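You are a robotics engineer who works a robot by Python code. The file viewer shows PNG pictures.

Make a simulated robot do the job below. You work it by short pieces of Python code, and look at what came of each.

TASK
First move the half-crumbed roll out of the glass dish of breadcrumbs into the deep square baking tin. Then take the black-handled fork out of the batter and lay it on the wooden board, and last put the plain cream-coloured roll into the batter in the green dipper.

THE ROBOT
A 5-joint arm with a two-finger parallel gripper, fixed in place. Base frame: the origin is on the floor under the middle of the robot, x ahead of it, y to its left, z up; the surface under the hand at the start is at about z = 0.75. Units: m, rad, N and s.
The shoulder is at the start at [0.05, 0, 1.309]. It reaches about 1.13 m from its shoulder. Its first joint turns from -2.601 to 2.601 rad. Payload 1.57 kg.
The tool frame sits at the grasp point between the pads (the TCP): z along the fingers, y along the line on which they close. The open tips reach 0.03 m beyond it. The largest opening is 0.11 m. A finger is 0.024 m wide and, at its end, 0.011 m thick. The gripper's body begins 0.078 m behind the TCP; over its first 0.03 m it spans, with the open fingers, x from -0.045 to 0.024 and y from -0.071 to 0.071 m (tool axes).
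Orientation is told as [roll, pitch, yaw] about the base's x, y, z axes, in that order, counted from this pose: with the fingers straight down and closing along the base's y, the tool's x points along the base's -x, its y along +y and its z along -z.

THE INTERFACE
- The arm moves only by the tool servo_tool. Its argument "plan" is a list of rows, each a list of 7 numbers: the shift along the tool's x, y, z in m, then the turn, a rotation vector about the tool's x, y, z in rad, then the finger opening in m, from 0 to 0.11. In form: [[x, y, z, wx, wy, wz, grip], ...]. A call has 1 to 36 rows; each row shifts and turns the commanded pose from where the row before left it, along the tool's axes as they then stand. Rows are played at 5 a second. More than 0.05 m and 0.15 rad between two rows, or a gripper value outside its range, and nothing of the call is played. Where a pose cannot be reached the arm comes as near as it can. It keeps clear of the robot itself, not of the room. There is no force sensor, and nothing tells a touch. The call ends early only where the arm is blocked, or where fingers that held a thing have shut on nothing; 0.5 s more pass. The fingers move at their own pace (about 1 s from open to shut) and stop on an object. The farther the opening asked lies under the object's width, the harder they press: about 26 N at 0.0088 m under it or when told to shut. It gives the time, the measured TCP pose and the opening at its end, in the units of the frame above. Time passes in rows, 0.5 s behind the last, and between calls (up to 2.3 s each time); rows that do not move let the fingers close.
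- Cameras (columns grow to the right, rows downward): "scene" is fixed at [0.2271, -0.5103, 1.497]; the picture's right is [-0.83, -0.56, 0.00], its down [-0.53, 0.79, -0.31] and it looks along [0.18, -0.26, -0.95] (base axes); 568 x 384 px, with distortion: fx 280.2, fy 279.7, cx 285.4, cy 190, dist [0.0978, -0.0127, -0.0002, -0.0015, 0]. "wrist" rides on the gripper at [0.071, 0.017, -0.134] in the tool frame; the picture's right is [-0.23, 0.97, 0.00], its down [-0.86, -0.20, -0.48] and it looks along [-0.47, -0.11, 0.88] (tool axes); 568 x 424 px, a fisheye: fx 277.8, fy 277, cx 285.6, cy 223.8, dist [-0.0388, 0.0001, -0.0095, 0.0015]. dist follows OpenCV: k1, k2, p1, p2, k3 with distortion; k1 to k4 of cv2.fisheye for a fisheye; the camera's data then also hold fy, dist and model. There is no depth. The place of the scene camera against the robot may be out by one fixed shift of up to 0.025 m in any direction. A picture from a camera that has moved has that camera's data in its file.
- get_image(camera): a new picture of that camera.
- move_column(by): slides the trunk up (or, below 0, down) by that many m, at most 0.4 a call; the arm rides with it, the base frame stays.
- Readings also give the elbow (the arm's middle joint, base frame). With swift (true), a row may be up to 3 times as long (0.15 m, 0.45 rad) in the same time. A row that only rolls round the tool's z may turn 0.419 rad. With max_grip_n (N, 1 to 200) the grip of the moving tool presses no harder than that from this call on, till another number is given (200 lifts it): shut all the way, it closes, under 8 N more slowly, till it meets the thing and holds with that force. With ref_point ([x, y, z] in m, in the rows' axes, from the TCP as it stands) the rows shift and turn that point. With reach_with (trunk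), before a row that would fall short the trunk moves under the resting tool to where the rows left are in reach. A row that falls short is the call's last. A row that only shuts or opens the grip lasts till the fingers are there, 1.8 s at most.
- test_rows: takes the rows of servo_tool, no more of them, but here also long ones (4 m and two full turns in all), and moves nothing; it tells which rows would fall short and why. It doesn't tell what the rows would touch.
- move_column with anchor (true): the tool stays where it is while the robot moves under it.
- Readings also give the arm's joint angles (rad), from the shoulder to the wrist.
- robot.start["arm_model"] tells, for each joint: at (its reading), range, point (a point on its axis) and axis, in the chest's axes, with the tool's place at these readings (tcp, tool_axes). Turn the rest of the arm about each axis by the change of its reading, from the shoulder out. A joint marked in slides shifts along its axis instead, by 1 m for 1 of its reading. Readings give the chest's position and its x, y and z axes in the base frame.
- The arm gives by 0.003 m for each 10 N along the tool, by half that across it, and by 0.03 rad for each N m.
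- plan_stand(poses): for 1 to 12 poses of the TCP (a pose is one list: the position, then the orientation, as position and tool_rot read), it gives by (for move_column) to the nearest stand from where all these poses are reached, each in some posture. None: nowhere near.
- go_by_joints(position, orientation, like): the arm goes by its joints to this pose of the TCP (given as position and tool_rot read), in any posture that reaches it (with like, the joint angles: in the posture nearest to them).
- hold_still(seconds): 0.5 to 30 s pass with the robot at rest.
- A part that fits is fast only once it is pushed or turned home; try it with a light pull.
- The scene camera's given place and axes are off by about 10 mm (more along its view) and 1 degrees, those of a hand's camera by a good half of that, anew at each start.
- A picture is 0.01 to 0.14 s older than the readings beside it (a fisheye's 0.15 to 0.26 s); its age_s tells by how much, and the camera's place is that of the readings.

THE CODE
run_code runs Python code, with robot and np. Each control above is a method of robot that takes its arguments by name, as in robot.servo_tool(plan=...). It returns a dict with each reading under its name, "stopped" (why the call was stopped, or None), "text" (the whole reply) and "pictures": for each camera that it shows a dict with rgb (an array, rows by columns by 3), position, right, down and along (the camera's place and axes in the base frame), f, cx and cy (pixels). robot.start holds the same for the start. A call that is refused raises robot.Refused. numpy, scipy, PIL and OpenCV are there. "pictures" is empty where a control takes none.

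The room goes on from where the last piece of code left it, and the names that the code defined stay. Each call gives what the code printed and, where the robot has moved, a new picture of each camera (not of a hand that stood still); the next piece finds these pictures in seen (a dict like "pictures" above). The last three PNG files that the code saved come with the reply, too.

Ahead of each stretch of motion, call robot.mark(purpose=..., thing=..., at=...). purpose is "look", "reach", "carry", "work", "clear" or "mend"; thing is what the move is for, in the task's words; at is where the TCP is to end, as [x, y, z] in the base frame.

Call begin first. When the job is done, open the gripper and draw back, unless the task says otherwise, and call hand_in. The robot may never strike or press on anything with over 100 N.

Request:
begin()

```text
The code runs in /workdir/runs/start0.
time_s: 0.0
position: [0.04, -0.6774, 1.0702]
tool_rot: [0.0, 0.0, 0.001]
opening: 0.11
joint angles: [1.587, 0.0, 0.0, 0.157, 0.0, -1.571, -1.587]
elbow: [0.0398, -0.5783, 1.3082]
trunk travel left (down, up): [-0.804, 0.166]
chest position: [0.0004, -0.0011, 1.3087]
chest axes: [[1.0, 0.0, 0.0002], [0.0, 1.0, 0.0], [-0.0002, 0.0, 1.0]]
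at 0 s; pictures: scene, wrist
```

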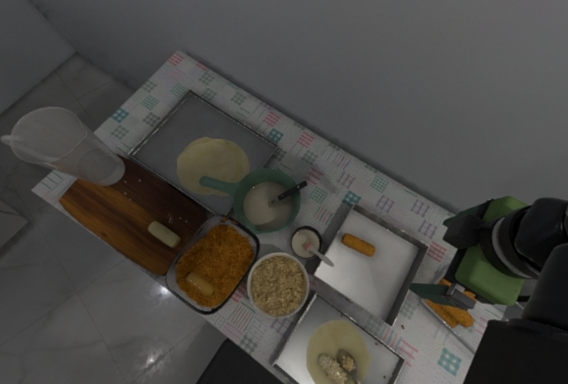

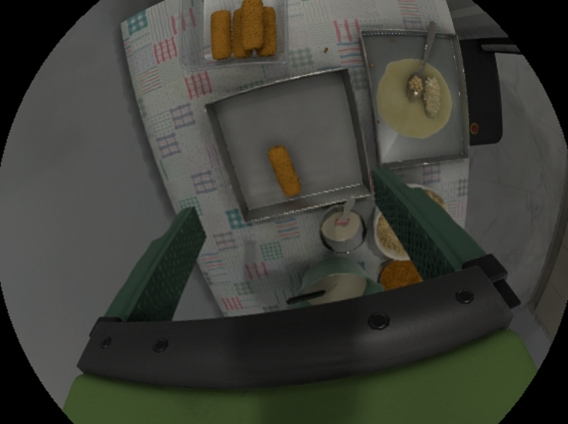

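```python
import cv2, json
from PIL import Image
s=robot.start
for k,v in s.items():
    if k!='pictures': print(k, v)
for c,p in s['pictures'].items():
    print(c,{k:v for k,v in p.items() if k!='rgb'})
def save(rgb,name,box=None,sc=3,gain=1.0):
    im=rgb
    if box: im=im[box[1]:box[3],box[0]:box[2]]
    im=cv2.resize(im,None,fx=sc,fy=sc,interpolation=cv2.INTER_CUBIC)
    im=np.clip(im.astype(float)*gain,0,255).astype(np.uint8)
    Image.fromarray(im).save(name)
save(s['pictures']['scene']['rgb'],'a.png',(130,150,340,330),6,1.6)
save(s['pictures']['scene']['rgb'],'b.png',None,2.5,1.6)
save(s['pictures']['wrist']['rgb'],'c.png',None,2.5,1.6)
```

```text
stopped None
text time_s: 0.0
position: [0.04, -0.6774, 1.0702]
tool_rot: [0.0, 0.0, 0.001]
opening: 0.11
joint angles: [1.587, 0.0, 0.0, 0.157, 0.0, -1.571, -1.587]
elbow: [0.0398, -0.5783, 1.3082]
trunk travel left (down, up): [-0.804, 0.166]
chest position: [0.0004, -0.0011, 1.3087]
chest axes: [[1.0, 0.0, 0.0002], [0.0, 1.0, 0.0], [-0.0002, 0.0, 1.0]]
time_s 0.0
position [0.04, -0.6774, 1.0702]
tool_rot [0.0, 0.0, 0.001]
opening 0.11
joint angles [1.587, 0.0, 0.0, 0.157, 0.0, -1.571, -1.587]
elbow [0.0398, -0.5783, 1.3082]
trunk travel left (down, up) [-0.804, 0.166]
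chest position [0.0004, -0.0011, 1.3087]
chest axes [[1.0, 0.0, 0.0002], [0.0, 1.0, 0.0], [-0.0002, 0.0, 1.0]]
arm_model {'at': [1.58633, 0.0, 0.0, 0.15743, -0.00017, -1.5708, -1.58633], 'range': [[-2.56563, 2.56563], [0.0, 0.0], [0.0, 0.0], [0.0, 0.38397], [-2.86234, 2.86234], [-2.00713, 2.00713], [-3.00197, 3.00197]], 'point': [[0.0503, 0.0, -0.1099], [0.0503, 0.0, 0.0001], [0.0441, -0.3999, 0.0002], [0.0414, -0.5774, 0.0002], [0.0414, -0.5774, 0.0002], [0.0398, -0.6774, 0.0002], [0.0398, -0.6774, -0.0648]], 'axis': [[-0.0002, 0.0, -1.0], [0.0, 0.0, 0.0], [0.0, 0.0, 0.0], [-0.0155, -0.9999, 0.0], [-0.0155, -0.9999, 0.0], [-0.9999, 0.0155, 0.0003], [-0.0003, 0.0, -1.0]], 'slides': [False, False, False, True, False, False, False], 'tcp': [0.0397, -0.6774, -0.2378], 'tool_axes': [[-1.0, -0.0001, 0.0003], [-0.0001, 1.0, 0.0], [-0.0003, 0.0, -1.0]]}
scene {'position': array([ 0.2271, -0.5103,  1.497 ]), 'right': array([-0.8267, -0.5626,  0.    ]), 'down': array([-0.5343,  0.7852, -0.3129]), 'along': array([ 0.1761, -0.2587, -0.9498]), 'f': 280.2, 'cx': 285.4, 'cy': 190.0, 'fy': 279.7, 'dist': array([ 0.0978, -0.0127, -0.0002, -0.0015,  0.    ]), 'model': 'radial', 'age_s': 0.039}
wrist {'position': array([-0.0327, -0.6596,  1.2043]), 'right': array([2.271e-01, 9.739e-01, 6.000e-04]), 'down': array([ 0.855 , -0.1998,  0.4786]), 'along': array([ 0.4662, -0.1082, -0.878 ]), 'f': 277.8, 'cx': 285.6, 'cy': 223.8, 'fy': 277.0, 'dist': array([-0.0388,  0.0001, -0.0095,  0.0015]), 'model': 'fisheye', 'age_s': 0.208}
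at 0 s; pictures: a.png, b.png, c.png
```

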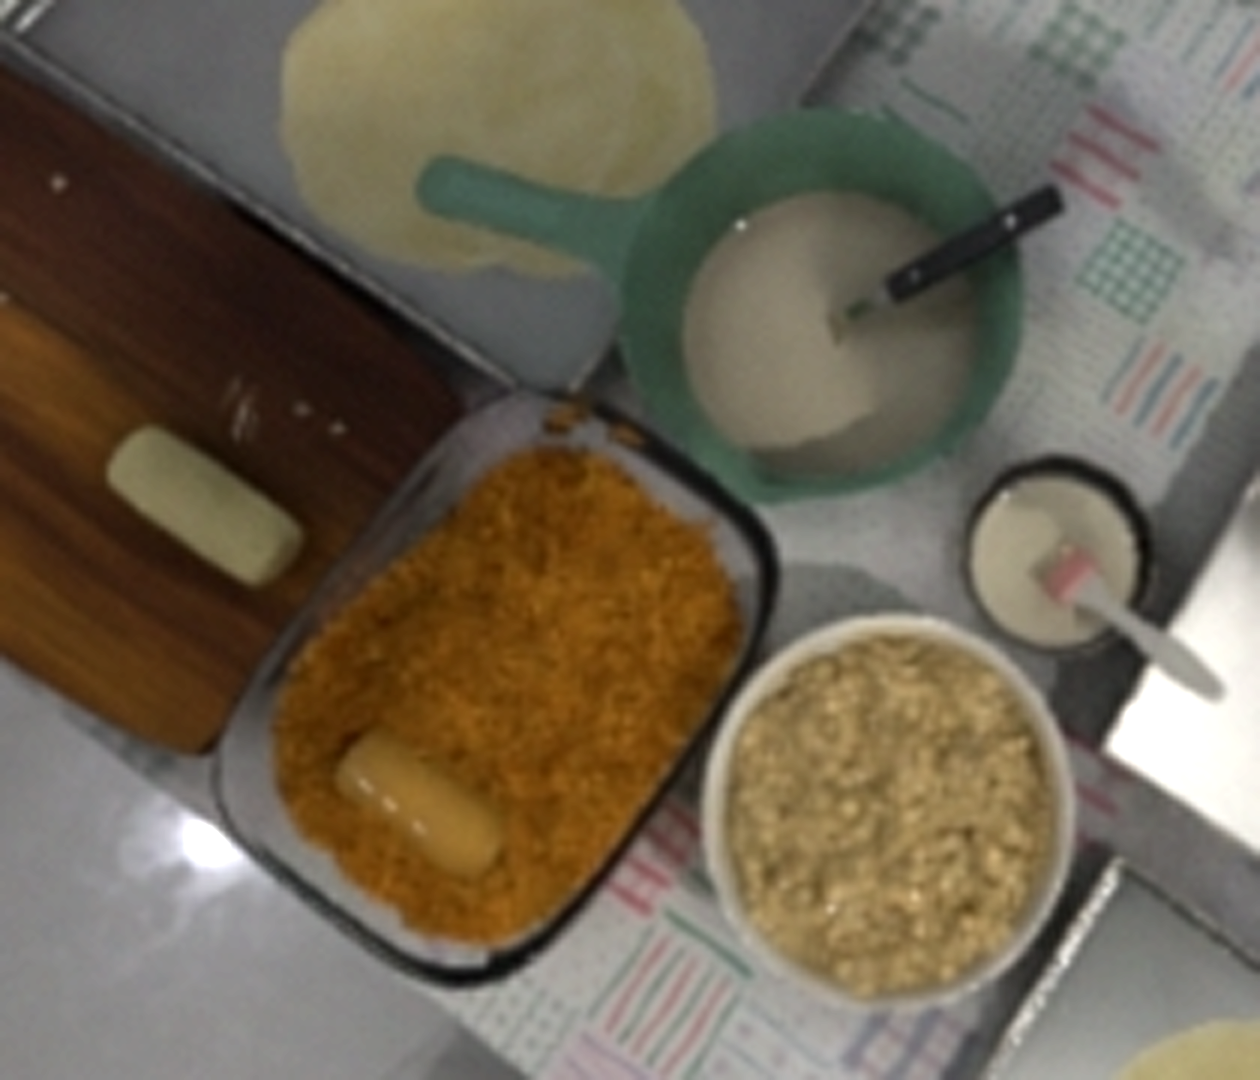

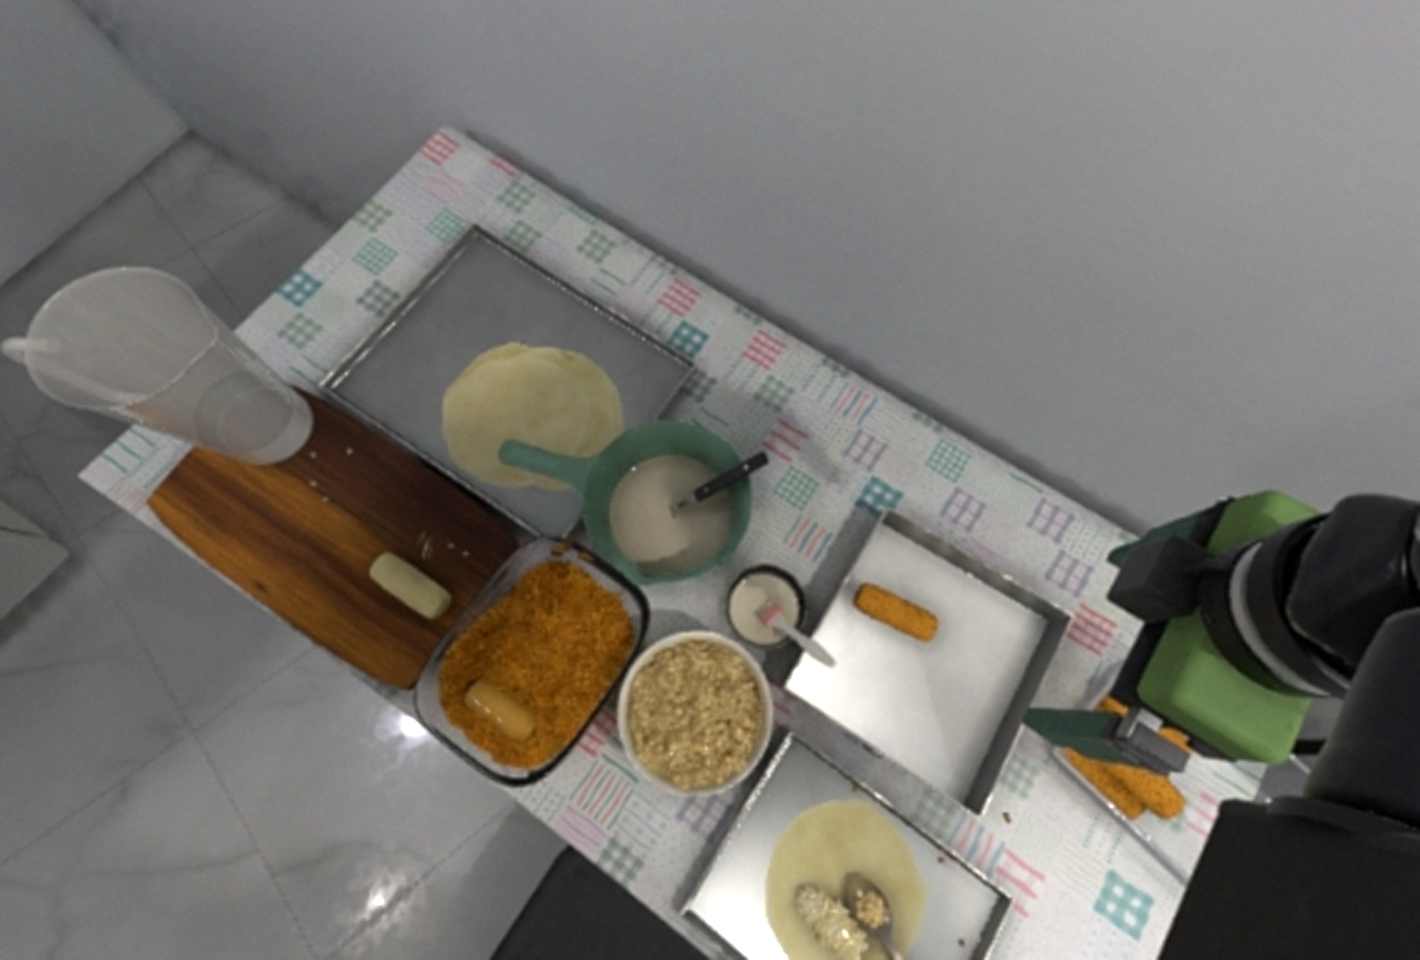

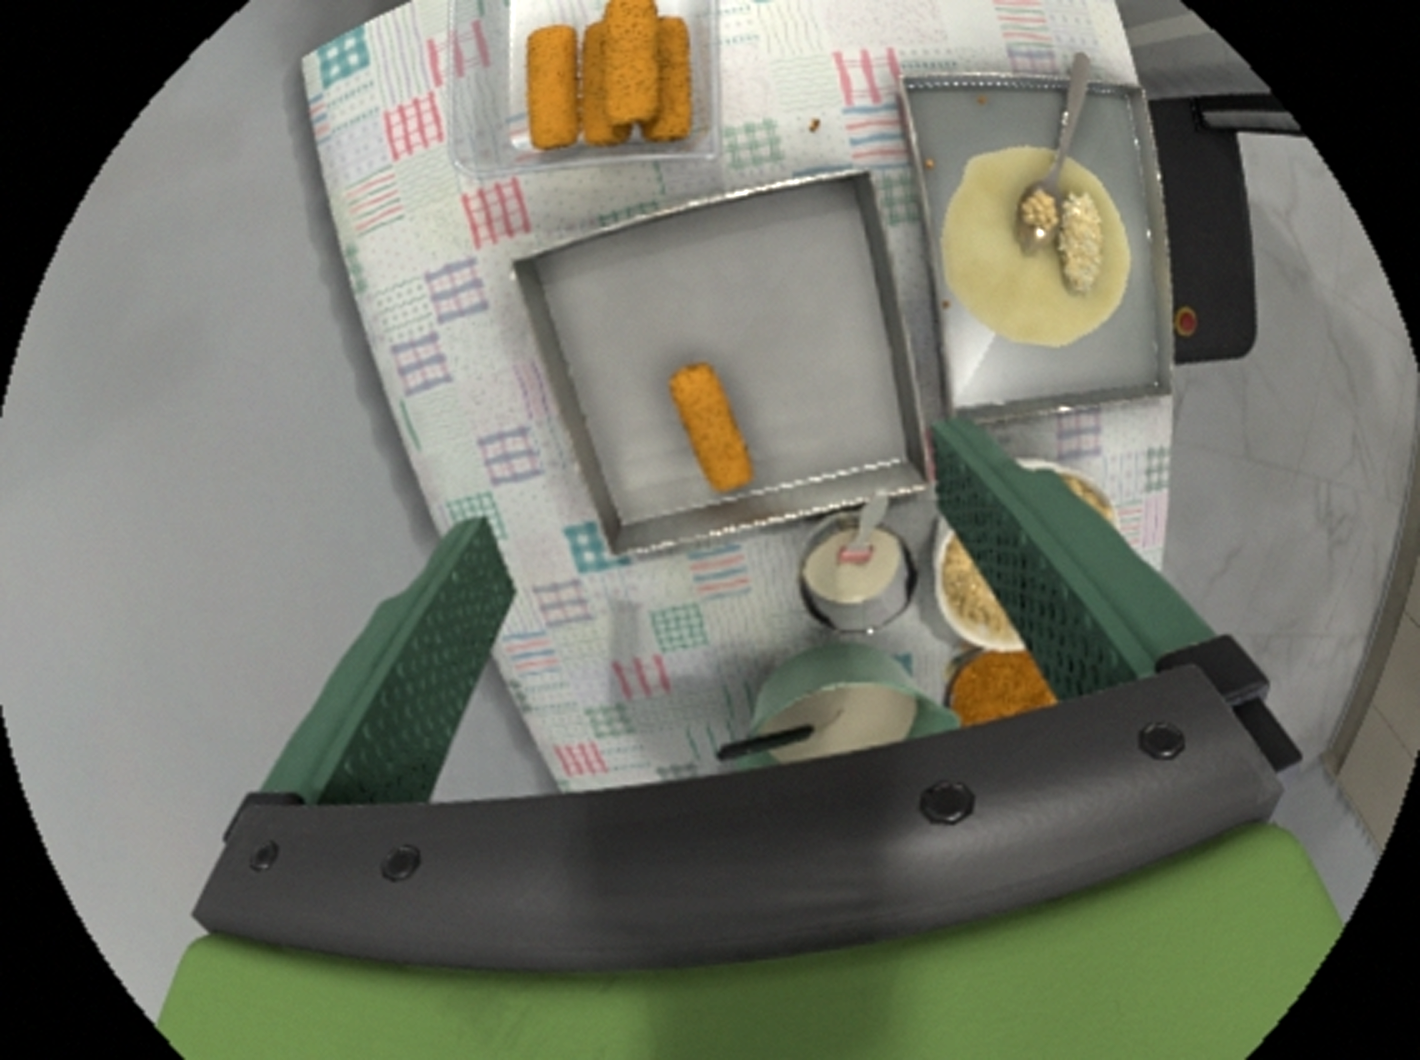

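```python
from scipy.spatial.transform import Rotation as Rot
def ray(p,uv):
    K=np.array([[p['f'],0,p['cx']],[0,p['fy'],p['cy']],[0,0,1]])
    uv=np.array(uv,float).reshape(-1,1,2)
    if p['model']=='fisheye': n=cv2.fisheye.undistortPoints(uv,K,np.array(p['dist'],float))
    else: n=cv2.undistortPoints(uv,K,np.array(p['dist'],float))
    n=n.reshape(-1,2)
    d=n[:,:1]*p['right']+n[:,1:]*p['down']+p['along']
    d/=np.linalg.norm(d,axis=1,keepdims=True)
    return d[0] if len(d)==1 else d
def onz(p,uv,z):
    d=ray(p,uv); return p['position']+d*((z-p['position'][2])/d[...,2:3] if d.ndim>1 else (z-p['position'][2])/d[2])
def proj(p,X):
    X=np.array(X,float).reshape(-1,3)-p['position']
    c=np.stack([X@p['right'],X@p['down'],X@p['along']],1)
    K=np.array([[p['f'],0,p['cx']],[0,p['fy'],p['cy']],[0,0,1]])
    if p['model']=='fisheye': uv,_=cv2.fisheye.projectPoints(c.reshape(-1,1,3),np.zeros(3),np.zeros(3),K,np.array(p['dist'],float))
    else: uv,_=cv2.projectPoints(c.reshape(-1,1,3),np.zeros(3),np.zeros(3),K,np.array(p['dist'],float))
    return uv.reshape(-1,2)
def tri(*obs):
    A=np.zeros((3,3));b=np.zeros(3);L=[]
    for p,uv in obs:
        d=ray(p,uv);M=np.eye(3)-np.outer(d,d);A+=M;b+=M@p['position'];L.append((M,p['position']))
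    X=np.linalg.solve(A,b)
    return X.round(4),[round(float(np.linalg.norm(M@(X-o))),4) for M,o in L]
S0=s['pictures']['scene'];W0=s['pictures']['wrist']
def q(u,v,sc=2.5,o=(0,0)): return ((u+.5)/sc-.5+o[0],(v+.5)/sc-.5+o[1])
pairs={'tin1':((886,513),(613,553)),'tin2':((1073,618),(514,263)),'tin3':((981,815),(870,172)),'tin4':((784,687),(928,487)),
'crumb':((1007,817),(814,125)),'roll':((895,612),(711,428)),'pur1':((963,510),(509,455)),'pur2':((1050,521),(420,364)),'pur3':((1068,573),(456,292)),'red':((1092,629),(497,211)),'green':((796,488),(679,627)),'forkend':((765,458),(722,752)),'forkh':((696,497),(811,733)),'tray':((790,735),(950,420)),'tray2':((1012,897),(902,76))}
for k,(a,b) in pairs.items(): print(k,tri((S0,q(*a)),(W0,q(*b))))
for k,uv,z in [('half',(500,710),.79),('plain',(410,586),.785),('dipper',(667,500),.85),('jug',(255,415),.77)]:
    X=onz(S0,q(*uv),z);print(k,X,np.hypot(X[0]-.05,X[1]))
def ortho(p,z,x0=-0.15,x1=0.95,y0=-1.0,y1=-0.3,res=0.0008):
    xs=np.arange(x0,x1,res);ys=np.arange(y1,y0,-res)
    XX,YY=np.meshgrid(xs,ys)
    uv=proj(p,np.stack([XX.ravel(),YY.ravel(),np.full(XX.size,z)],1)).astype(np.float32)
    im=cv2.remap(p['rgb'],uv[:,0].reshape(XX.shape),uv[:,1].reshape(XX.shape),cv2.INTER_CUBIC)
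    im=np.clip(im*1.6,0,255).astype(np.uint8)
    st=0.1 if x1-x0>0.5 else 0.05
    for x in np.arange(np.ceil(x0/st)*st,x1,st):
        c=int((x-x0)/res);cv2.line(im,(c,0),(c,im.shape[0]),(0,255,255),1);cv2.putText(im,'%.2f'%x,(c+2,12),0,.4,(255,255,0))
    for y in np.arange(np.ceil(y0/st)*st,y1,st):
        r=int((y1-y)/res);cv2.line(im,(0,r),(im.shape[1],r),(0,255,255),1);cv2.putText(im,'%.2f'%y,(2,r-2),0,.4,(255,255,0))
    return im
Image.fromarray(ortho(S0,0.77)).save('a.png')
print(robot.test_rows(plan=[[0,0,0.02,0,0,0,.11],[0,0,0.05,0,0,0,.11],[0,0,0.2,0,0,0,.11]])['text'])
print(robot.test_rows(plan=[[-.4,.2,0.0,0,0,0,.11],[0,0,0.28,0,0,0,.11]])['text'])
```

```text
tin1 (array([ 0.1855, -0.7868,  0.7482]), [0.0018, 0.0018])
tin2 (array([-0.0394, -0.8066,  0.7117]), [0.0017, 0.0017])
tin3 (array([-0.0362, -0.5669,  0.7651]), [0.0124, 0.0124])
tin4 (array([ 0.1782, -0.56  ,  0.77  ]), [0.0064, 0.0064])
crumb (array([-0.0783, -0.5852,  0.7071]), [0.0128, 0.0128])
roll (array([ 0.119 , -0.7005,  0.7174]), [0.0036, 0.0036])
pur1 (array([ 0.109 , -0.864 ,  0.6843]), [0.0013, 0.0013])
pur2 (array([ 0.0145, -0.9214,  0.6627]), [0.0034, 0.0034])
pur3 (array([-0.0336, -0.8785,  0.6485]), [0.0006, 0.0006])
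red (array([-0.0884, -0.8332,  0.6365]), [0.0043, 0.0043])
green (array([ 0.2848, -0.7649,  0.7129]), [0.0002, 0.0002])
forkend (array([ 0.318 , -0.7347,  0.8387]), [0.0011, 0.0011])
forkh (array([ 0.3602, -0.6714,  0.7921]), [0.0007, 0.0007])
tray (array([ 0.146 , -0.5277,  0.7322]), [0.0065, 0.0065])
tray2 (array([-0.0992, -0.5253,  0.7446]), [0.0154, 0.0154])
half [ 0.39385619 -0.39751984  0.79      ] 0.5256035642453791
plain [ 0.544583   -0.43764599  0.785     ] 0.6604137800925374
dipper [ 0.37075716 -0.64067315  0.85      ] 0.7164825464797776
jug [ 0.81087071 -0.48647496  0.77      ] 0.9030958548962963
would fall short: row 1, 2, 3 (row 1: the arm can't take that pose from this posture; short by 0.02 m and 0.0 rad; no clear posture reaches the last pose from here; with reach_with the robot looks for a place from which the rows are in reach)
would fall short: row 2 (row 2: the arm can't take that pose from this posture; short by 0.281 m and 0.0 rad; no clear posture reaches the last pose from here; with reach_with the robot looks for a place from which the rows are in reach)
at 0 s; pictures: scene, wrist, a.png
```

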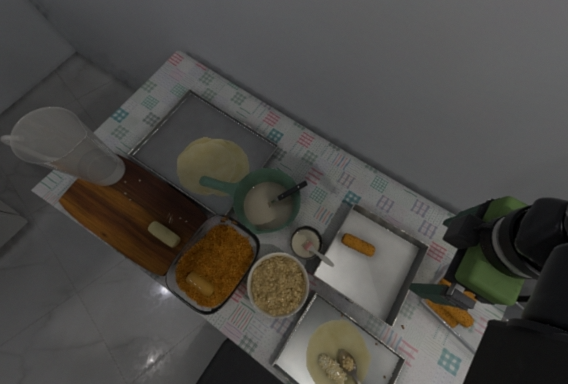

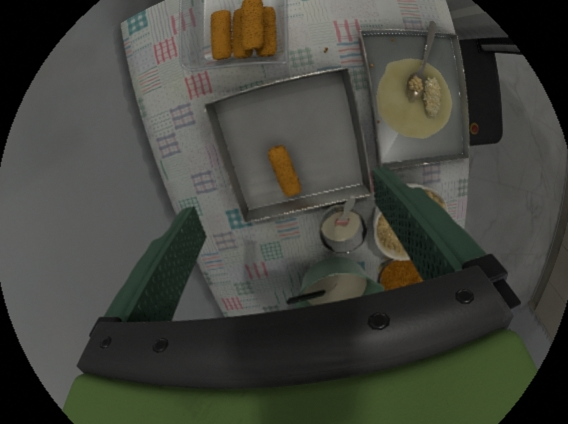

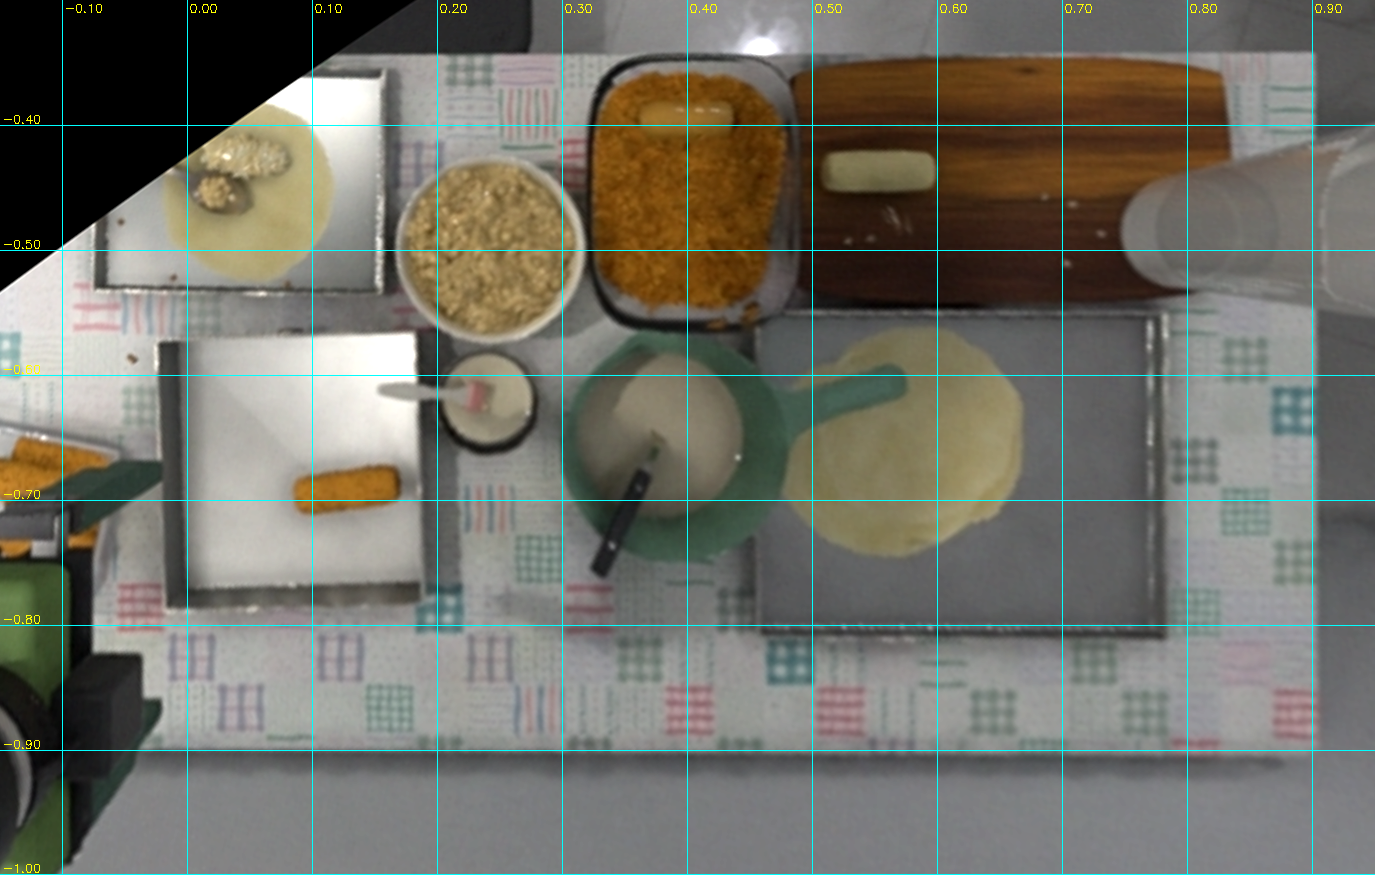

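```python
def avg(cam,n=8):
    ps=[robot.get_image(camera=cam)['pictures'][cam] for _ in range(n)]
    p=dict(ps[-1]);p['rgb']=np.mean([x['rgb'].astype(np.float32) for x in ps],0).astype(np.float32)
    return p
S0=avg('scene');W0=avg('wrist')
print({k:v for k,v in W0.items() if k!='rgb'})
Image.fromarray(ortho(S0,0.75,-.2,.45,-.95,-.3,0.0006)).save('a.png')
Image.fromarray(ortho(W0,0.75,-.2,.45,-.95,-.3,0.0006)).save('b.png')
```

```text
{'position': array([-0.0327, -0.6596,  1.2043]), 'right': array([2.271e-01, 9.739e-01, 6.000e-04]), 'down': array([ 0.855 , -0.1998,  0.4786]), 'along': array([ 0.4662, -0.1082, -0.878 ]), 'f': 277.8, 'cx': 285.6, 'cy': 223.8, 'fy': 277.0, 'dist': array([-0.0388,  0.0001, -0.0095,  0.0015]), 'model': 'fisheye', 'age_s': 0.208}
at 0 s; pictures: a.png, b.png
```

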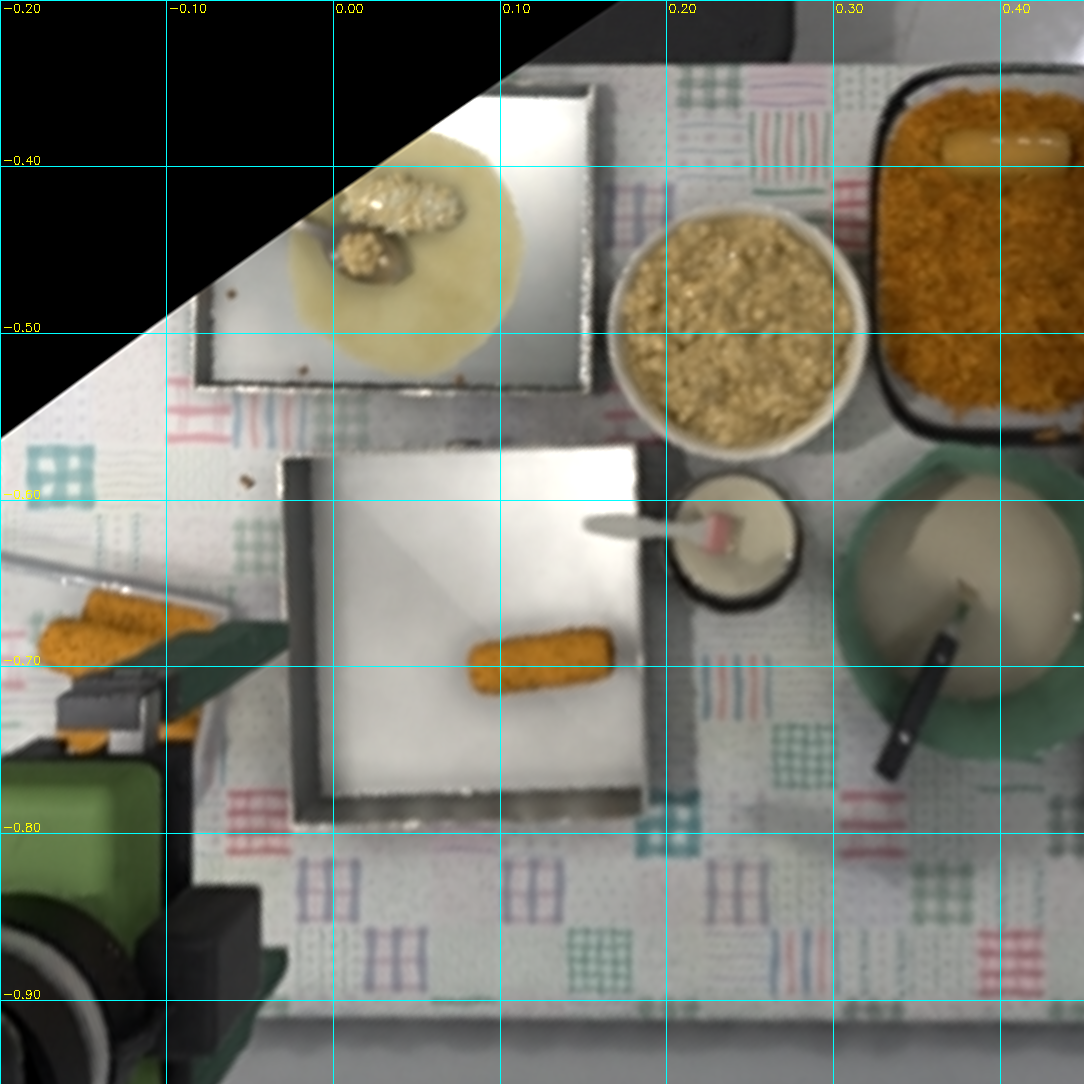

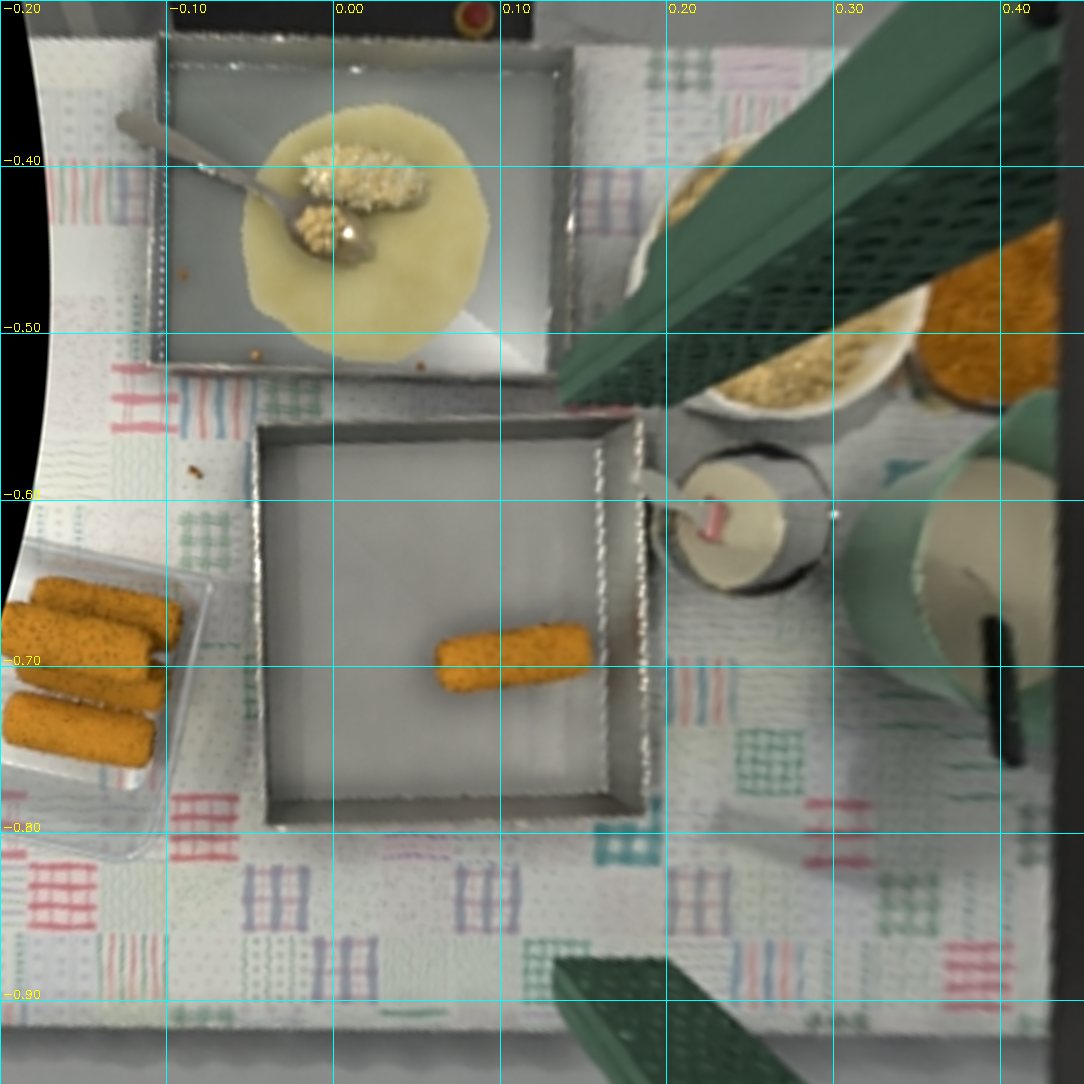

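```python
from scipy.optimize import least_squares
def patch(p,c,half,z,res=0.001):
    xs=c[0]+np.arange(-half,half+1)*res;ys=c[1]+np.arange(-half,half+1)*res
    XX,YY=np.meshgrid(xs,ys)
    uv=proj(p,np.stack([XX.ravel(),YY.ravel(),np.full(XX.size,z)],1)).astype(np.float32)
    im=cv2.remap(p['rgb'].astype(np.float32),uv[:,0].reshape(XX.shape),uv[:,1].reshape(XX.shape),cv2.INTER_CUBIC)
    im=np.log(np.clip(im,1,None)+5)
    return cv2.GaussianBlur(im,(0,0),1.5)-cv2.GaussianBlur(im,(0,0),8)
def match(pa,ca,pb,cb,z,half=24,srch=20,res=0.001):
    A=patch(pa,ca,half+10,z,res)[10:-10,10:-10];B=patch(pb,cb,half+srch+10,z,res)[10:-10,10:-10]
    r=cv2.matchTemplate(B,A,cv2.TM_CCOEFF_NORMED)
    i,j=np.unravel_index(r.argmax(),r.shape)
    if i in(0,2*srch) or j in (0,2*srch): return None,0
    di=(r[i-1,j]-r[i+1,j])/(2*(r[i-1,j]-2*r[i,j]+r[i+1,j]));dj=(r[i,j-1]-r[i,j+1])/(2*(r[i,j-1]-2*r[i,j]+r[i,j+1]))
    return np.array([cb[0]+(j+dj-srch)*res,cb[1]+(i+di-srch)*res,z]),r.max()
feat=[(0.228,-0.36),(0.272,-0.362),(0.187,-0.425),(-0.08,-0.56),(-0.052,-0.585),(-0.05,-0.628),(-0.045,-0.795),(-0.003,-0.835),(0.037,-0.875),(0.12,-0.835),(0.16,-0.875),(0.243,-0.835),(0.285,-0.875),(0.407,-0.877),(0.366,-0.835),(0.323,-0.795),(0.283,-0.753),(0.243,-0.713),(0.2,-0.81)]
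M=[]
for f in feat:
    X,sc=match(S0,f,W0,(f[0]-.025,f[1]),.75)
    print(f,None if X is None else (X[:2]-f).round(4),round(float(sc),2))
    if sc>.6: M.append((proj(S0,[*f,.75])[0],X))
def adj(p,d):
    p=dict(p);R=Rot.from_rotvec(d[3:6]).as_matrix()
    p['position']=p['position']+d[:3]
    for k in('right','down','along'):p[k]=R@p[k]
    return p
r=least_squares(lambda d:np.r_[(proj(adj(S0,d),[m[1] for m in M])-np.array([m[0] for m in M])).ravel()/.5,d[:3]/.018,d[3:]/.012],np.zeros(6))
print(r.x,np.abs(r.fun).max())
S1=adj(S0,r.x)
for k,uv,z in [('half',(500,710),.79),('plain',(410,586),.785),('dipper',(667,500),.85),('jug',(255,415),.77)]:
    X=onz(S1,q(*uv),z);print(k,X,np.hypot(X[0]-.05,X[1]))
R0=np.diag([-1.,1,-1])
def Rof(rpy): return Rot.from_euler('xyz',rpy).as_matrix()@R0
def overlay(p,pts,name,box=None,sc=3,gain=1.6,lines=()):
    im=p['rgb'];box=box or (0,0,im.shape[1],im.shape[0])
    im=im[box[1]:box[3],box[0]:box[2]]
    im=np.clip(cv2.resize(im.astype(np.float32),None,fx=sc,fy=sc,interpolation=cv2.INTER_CUBIC)*gain,0,255).astype(np.uint8)
    T=lambda X:np.round((proj(p,X)-box[:2]+.5)*sc-.5).astype(np.int32)
    if len(pts):
        for u in T(pts): cv2.circle(im,(int(u[0]),int(u[1])),3,(255,0,255),-1)
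    for L in lines: cv2.polylines(im,[T(L)],False,(0,255,255),1)
    Image.fromarray(im).save(name)
P=np.array(s['position']);R=Rof(s['tool_rot'])
pts=[P+R@np.array([x,y,z]) for x in(-.012,.012) for y in(-.055,.055) for z in(.03,0,-.03)]
overlay(W0,pts,'a.png',(80,140,530,360),3,2.5)
```

```text
(0.228, -0.36) [-0.0176  0.0108] 0.76
(0.272, -0.362) None 0.0
(0.187, -0.425) [-0.0186  0.0094] 0.5
(-0.08, -0.56) [-0.0318  0.0066] 0.91
(-0.052, -0.585) None 0.0
(-0.05, -0.628) [-0.0144 -0.0104] 0.79
(-0.045, -0.795) [-0.017  -0.0029] 0.63
(-0.003, -0.835) [-0.0316 -0.0049] 0.95
(0.037, -0.875) [-0.0305 -0.0061] 0.95
(0.12, -0.835) [-0.027  -0.0055] 0.96
(0.16, -0.875) [-0.007  -0.0185] 0.4
(0.243, -0.835) [-0.0233 -0.0057] 0.95
(0.285, -0.875) [-0.0225 -0.0037] 0.78
(0.407, -0.877) [-0.0197 -0.0078] 0.95
(0.366, -0.835) [-0.02   -0.0067] 0.95
(0.323, -0.795) [-0.0211 -0.0052] 0.9
(0.283, -0.753) [-0.021  -0.0038] 0.9
(0.243, -0.713) [-0.0216 -0.0023] 0.81
(0.2, -0.81) [-0.024  -0.0049] 0.87
[-0.02305302 -0.01835416  0.02170391  0.02487709 -0.00450585 -0.00685039] 14.121819111130094
half [ 0.38099499 -0.39480897  0.79      ] 0.5152007491821048
plain [ 0.53668026 -0.43738978  0.785     ] 0.6543450926006537
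dipper [ 0.35411509 -0.64731726  0.85      ] 0.715196213726179
jug [ 0.81167551 -0.48948229  0.77      ] 0.9053963245889001
at 0 s; pictures: a.png
```

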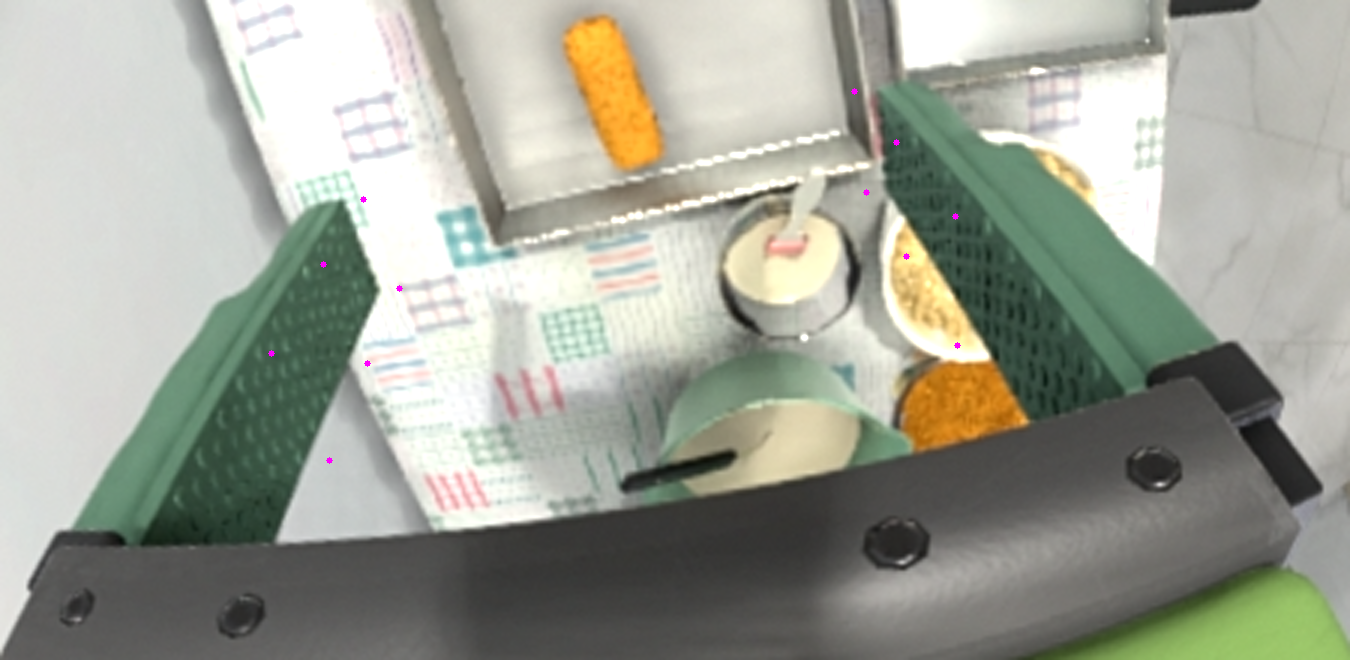

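```python
from scipy.spatial.transform import Slerp
LW=0.2381
state=dict(s)
views=[]
def snap(name,n=6):
    p=avg('wrist',n);p['P']=np.array(state['position']);p['R']=Rof(state['tool_rot']);p['open']=state['opening'];p['name']=name;p['j']=state['joint angles'];p['chest']=state['chest position']
    views.append(p);return p
W0['P']=np.array(s['position']);W0['R']=Rof(s['tool_rot']);W0['open']=.11;W0['name']='start';W0['j']=s['joint angles'];W0['chest']=s['chest position'];views.append(W0)
def rows_to(xy,R1,g0,g1,v=0.04,w=0.12,nmin=2,via=None,P0=None,Ra=None):
    P0=np.array(state['position']) if P0 is None else np.array(P0);Ra=Rof(state['tool_rot']) if Ra is None else Ra
    Wa=P0-LW*Ra[:,2];Wb=np.r_[np.array(xy)-LW*R1[:2,2],Wa[2]]
    ang=np.linalg.norm(Rot.from_matrix(Ra.T@R1).as_rotvec())
    C=(Wa+Wb)/2 if via is None else np.r_[via,Wa[2]]
    sl=Slerp([0,1],Rot.from_matrix([Ra,R1]))
    for n in range(nmin,37):
        rows=[];Pp,Rp=P0,Ra
        for i in range(1,n+1):
            t=i/n;t=0.75*(t*t*(3-2*t))+0.25*t
            Ri=sl(min(t,1)).as_matrix();Pi=(1-t)**2*Wa+2*t*(1-t)*C+t*t*Wb+LW*Ri[:,2]
            rows.append([*(Rp.T@(Pi-Pp)),*Rot.from_matrix(Rp.T@Ri).as_rotvec(),g0+(g1-g0)*t]);Pp,Rp=Pi,Ri
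        a=np.array(rows)
        if np.linalg.norm(a[:,:3],axis=1).max()<=v and np.linalg.norm(a[:,3:6],axis=1).max()<=w: break
    return np.array(rows).tolist()
def do(r):
    global state
    state=r;print({k:r[k] for k in('time_s','position','tool_rot','opening','joint angles','chest position','stopped')});return r
def Rtilt(yaw,lean):
    # lean: horizontal vector (rad) toward which the fingertips point
    return Rot.from_rotvec([lean[1],-lean[0],0]).as_matrix()@Rof([0,0,yaw])
R1=Rtilt(0,(-0.02,0.06));print(R1[:,2])
rows=rows_to((0.381,-0.392),R1,.11,.07,via=(0.25,-0.55))
t=robot.test_rows(plan=rows)['text'];print(len(rows),t)
if 'short' not in t or 'no row' in t:
    robot.mark(purpose='reach',thing='half-crumbed roll',at=[0.381,-0.392,0.81])
    do(robot.servo_tool(plan=rows))
    W1=snap('over half');overlay(W1,[],'a.png',None,2.5)
```

```text
[-0.01998667  0.05996001 -0.99800067]
16 every row is in reach
{'time_s': 3.9, 'position': [0.3797, -0.3915, 1.0713], 'tool_rot': [0.058, 0.016, -0.004], 'opening': 0.0692, 'joint angles': [0.88, 0.0, 0.0, 0.005, 0.024, -1.627, -0.876], 'chest position': [0.0005, -0.0011, 1.3087], 'stopped': None}
at 4 s; pictures: scene, wrist, a.png
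```

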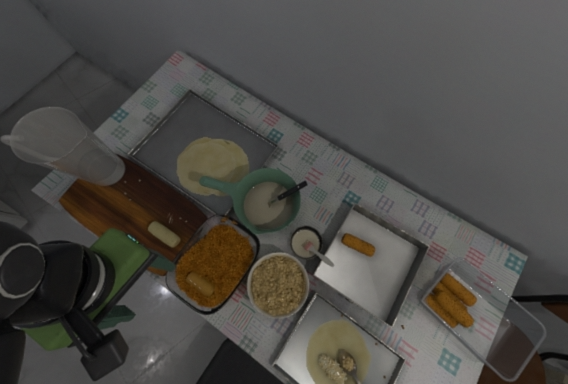

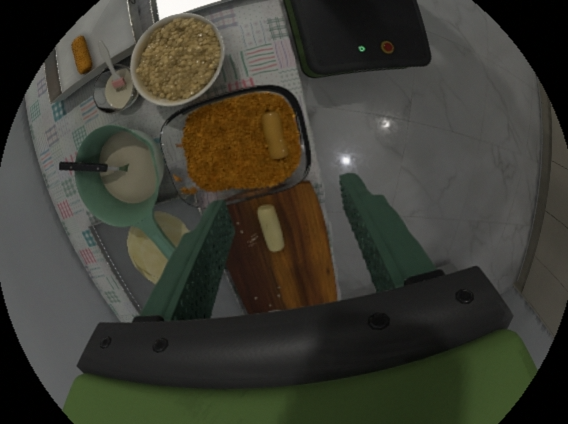

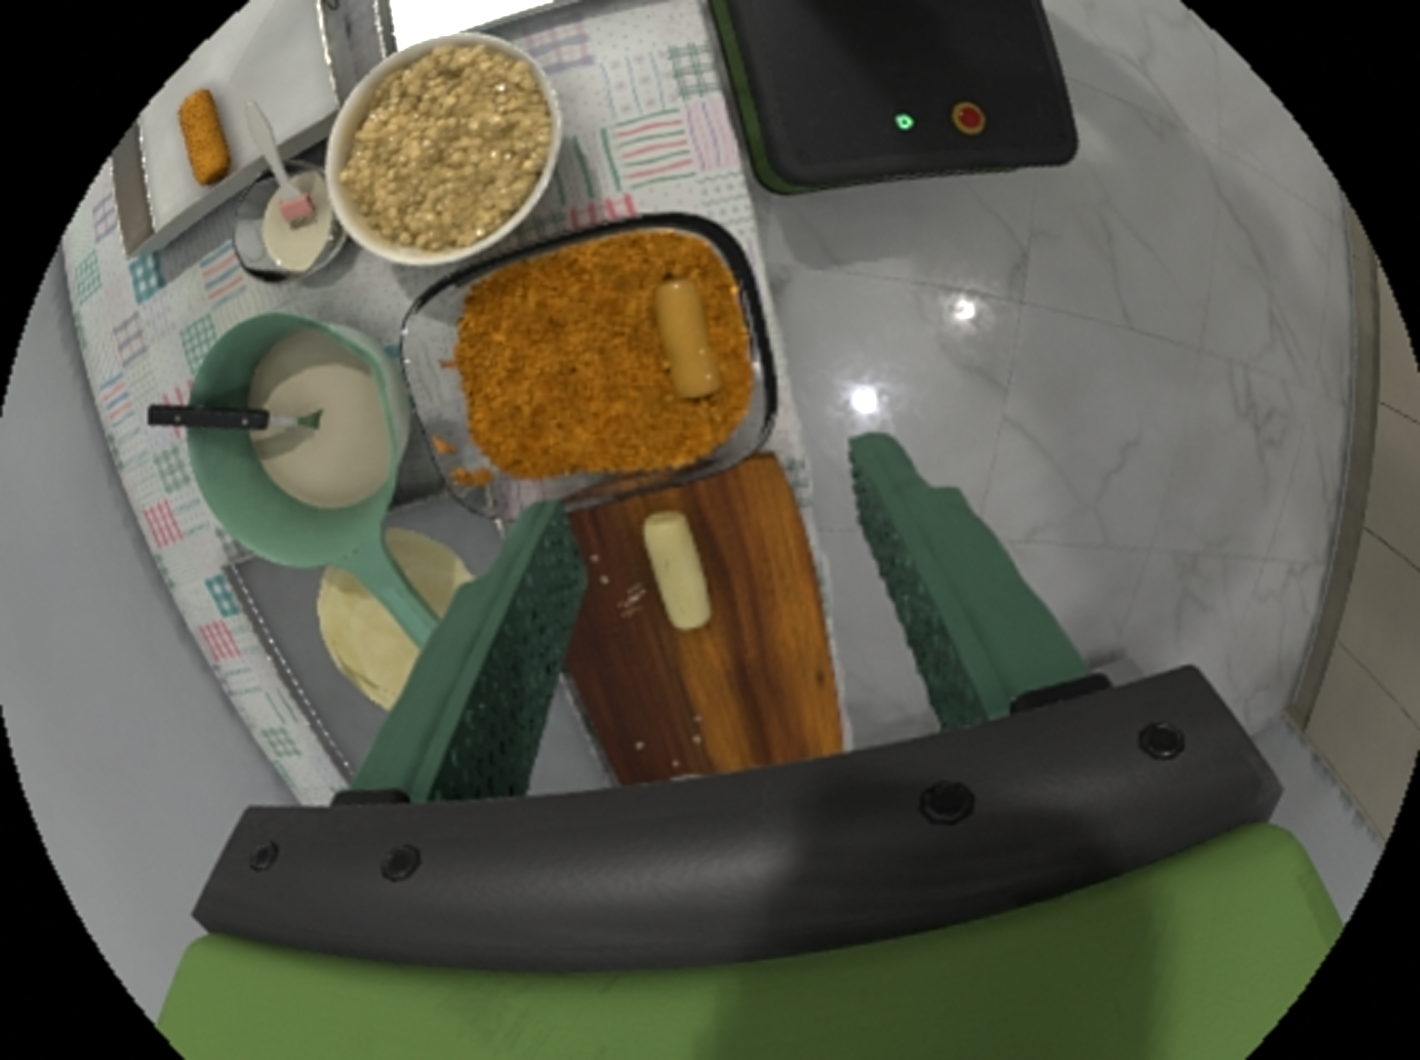

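```python
Sa=avg('scene')
do(robot.move_column(by=-0.18))
W2=snap('hover half');Sb=avg('scene')
overlay(W2,[],'a.png',None,2.5)
Image.fromarray(ortho(W1,0.75,.1,.75,-.95,-.3,0.0006)).save('b.png')
overlay(Sb,[],'c.png',(60,180,300,384),5)
```

```text
{'time_s': 6.3, 'position': [0.3801, -0.3912, 0.8917], 'tool_rot': [0.059, 0.019, -0.001], 'opening': 0.0692, 'joint angles': [0.88, 0.0, 0.0, 0.005, 0.024, -1.627, -0.876], 'chest position': [-0.0002, -0.0007, 1.1284], 'stopped': None}
at 6 s; pictures: scene, wrist, a.png, b.png, c.png
```

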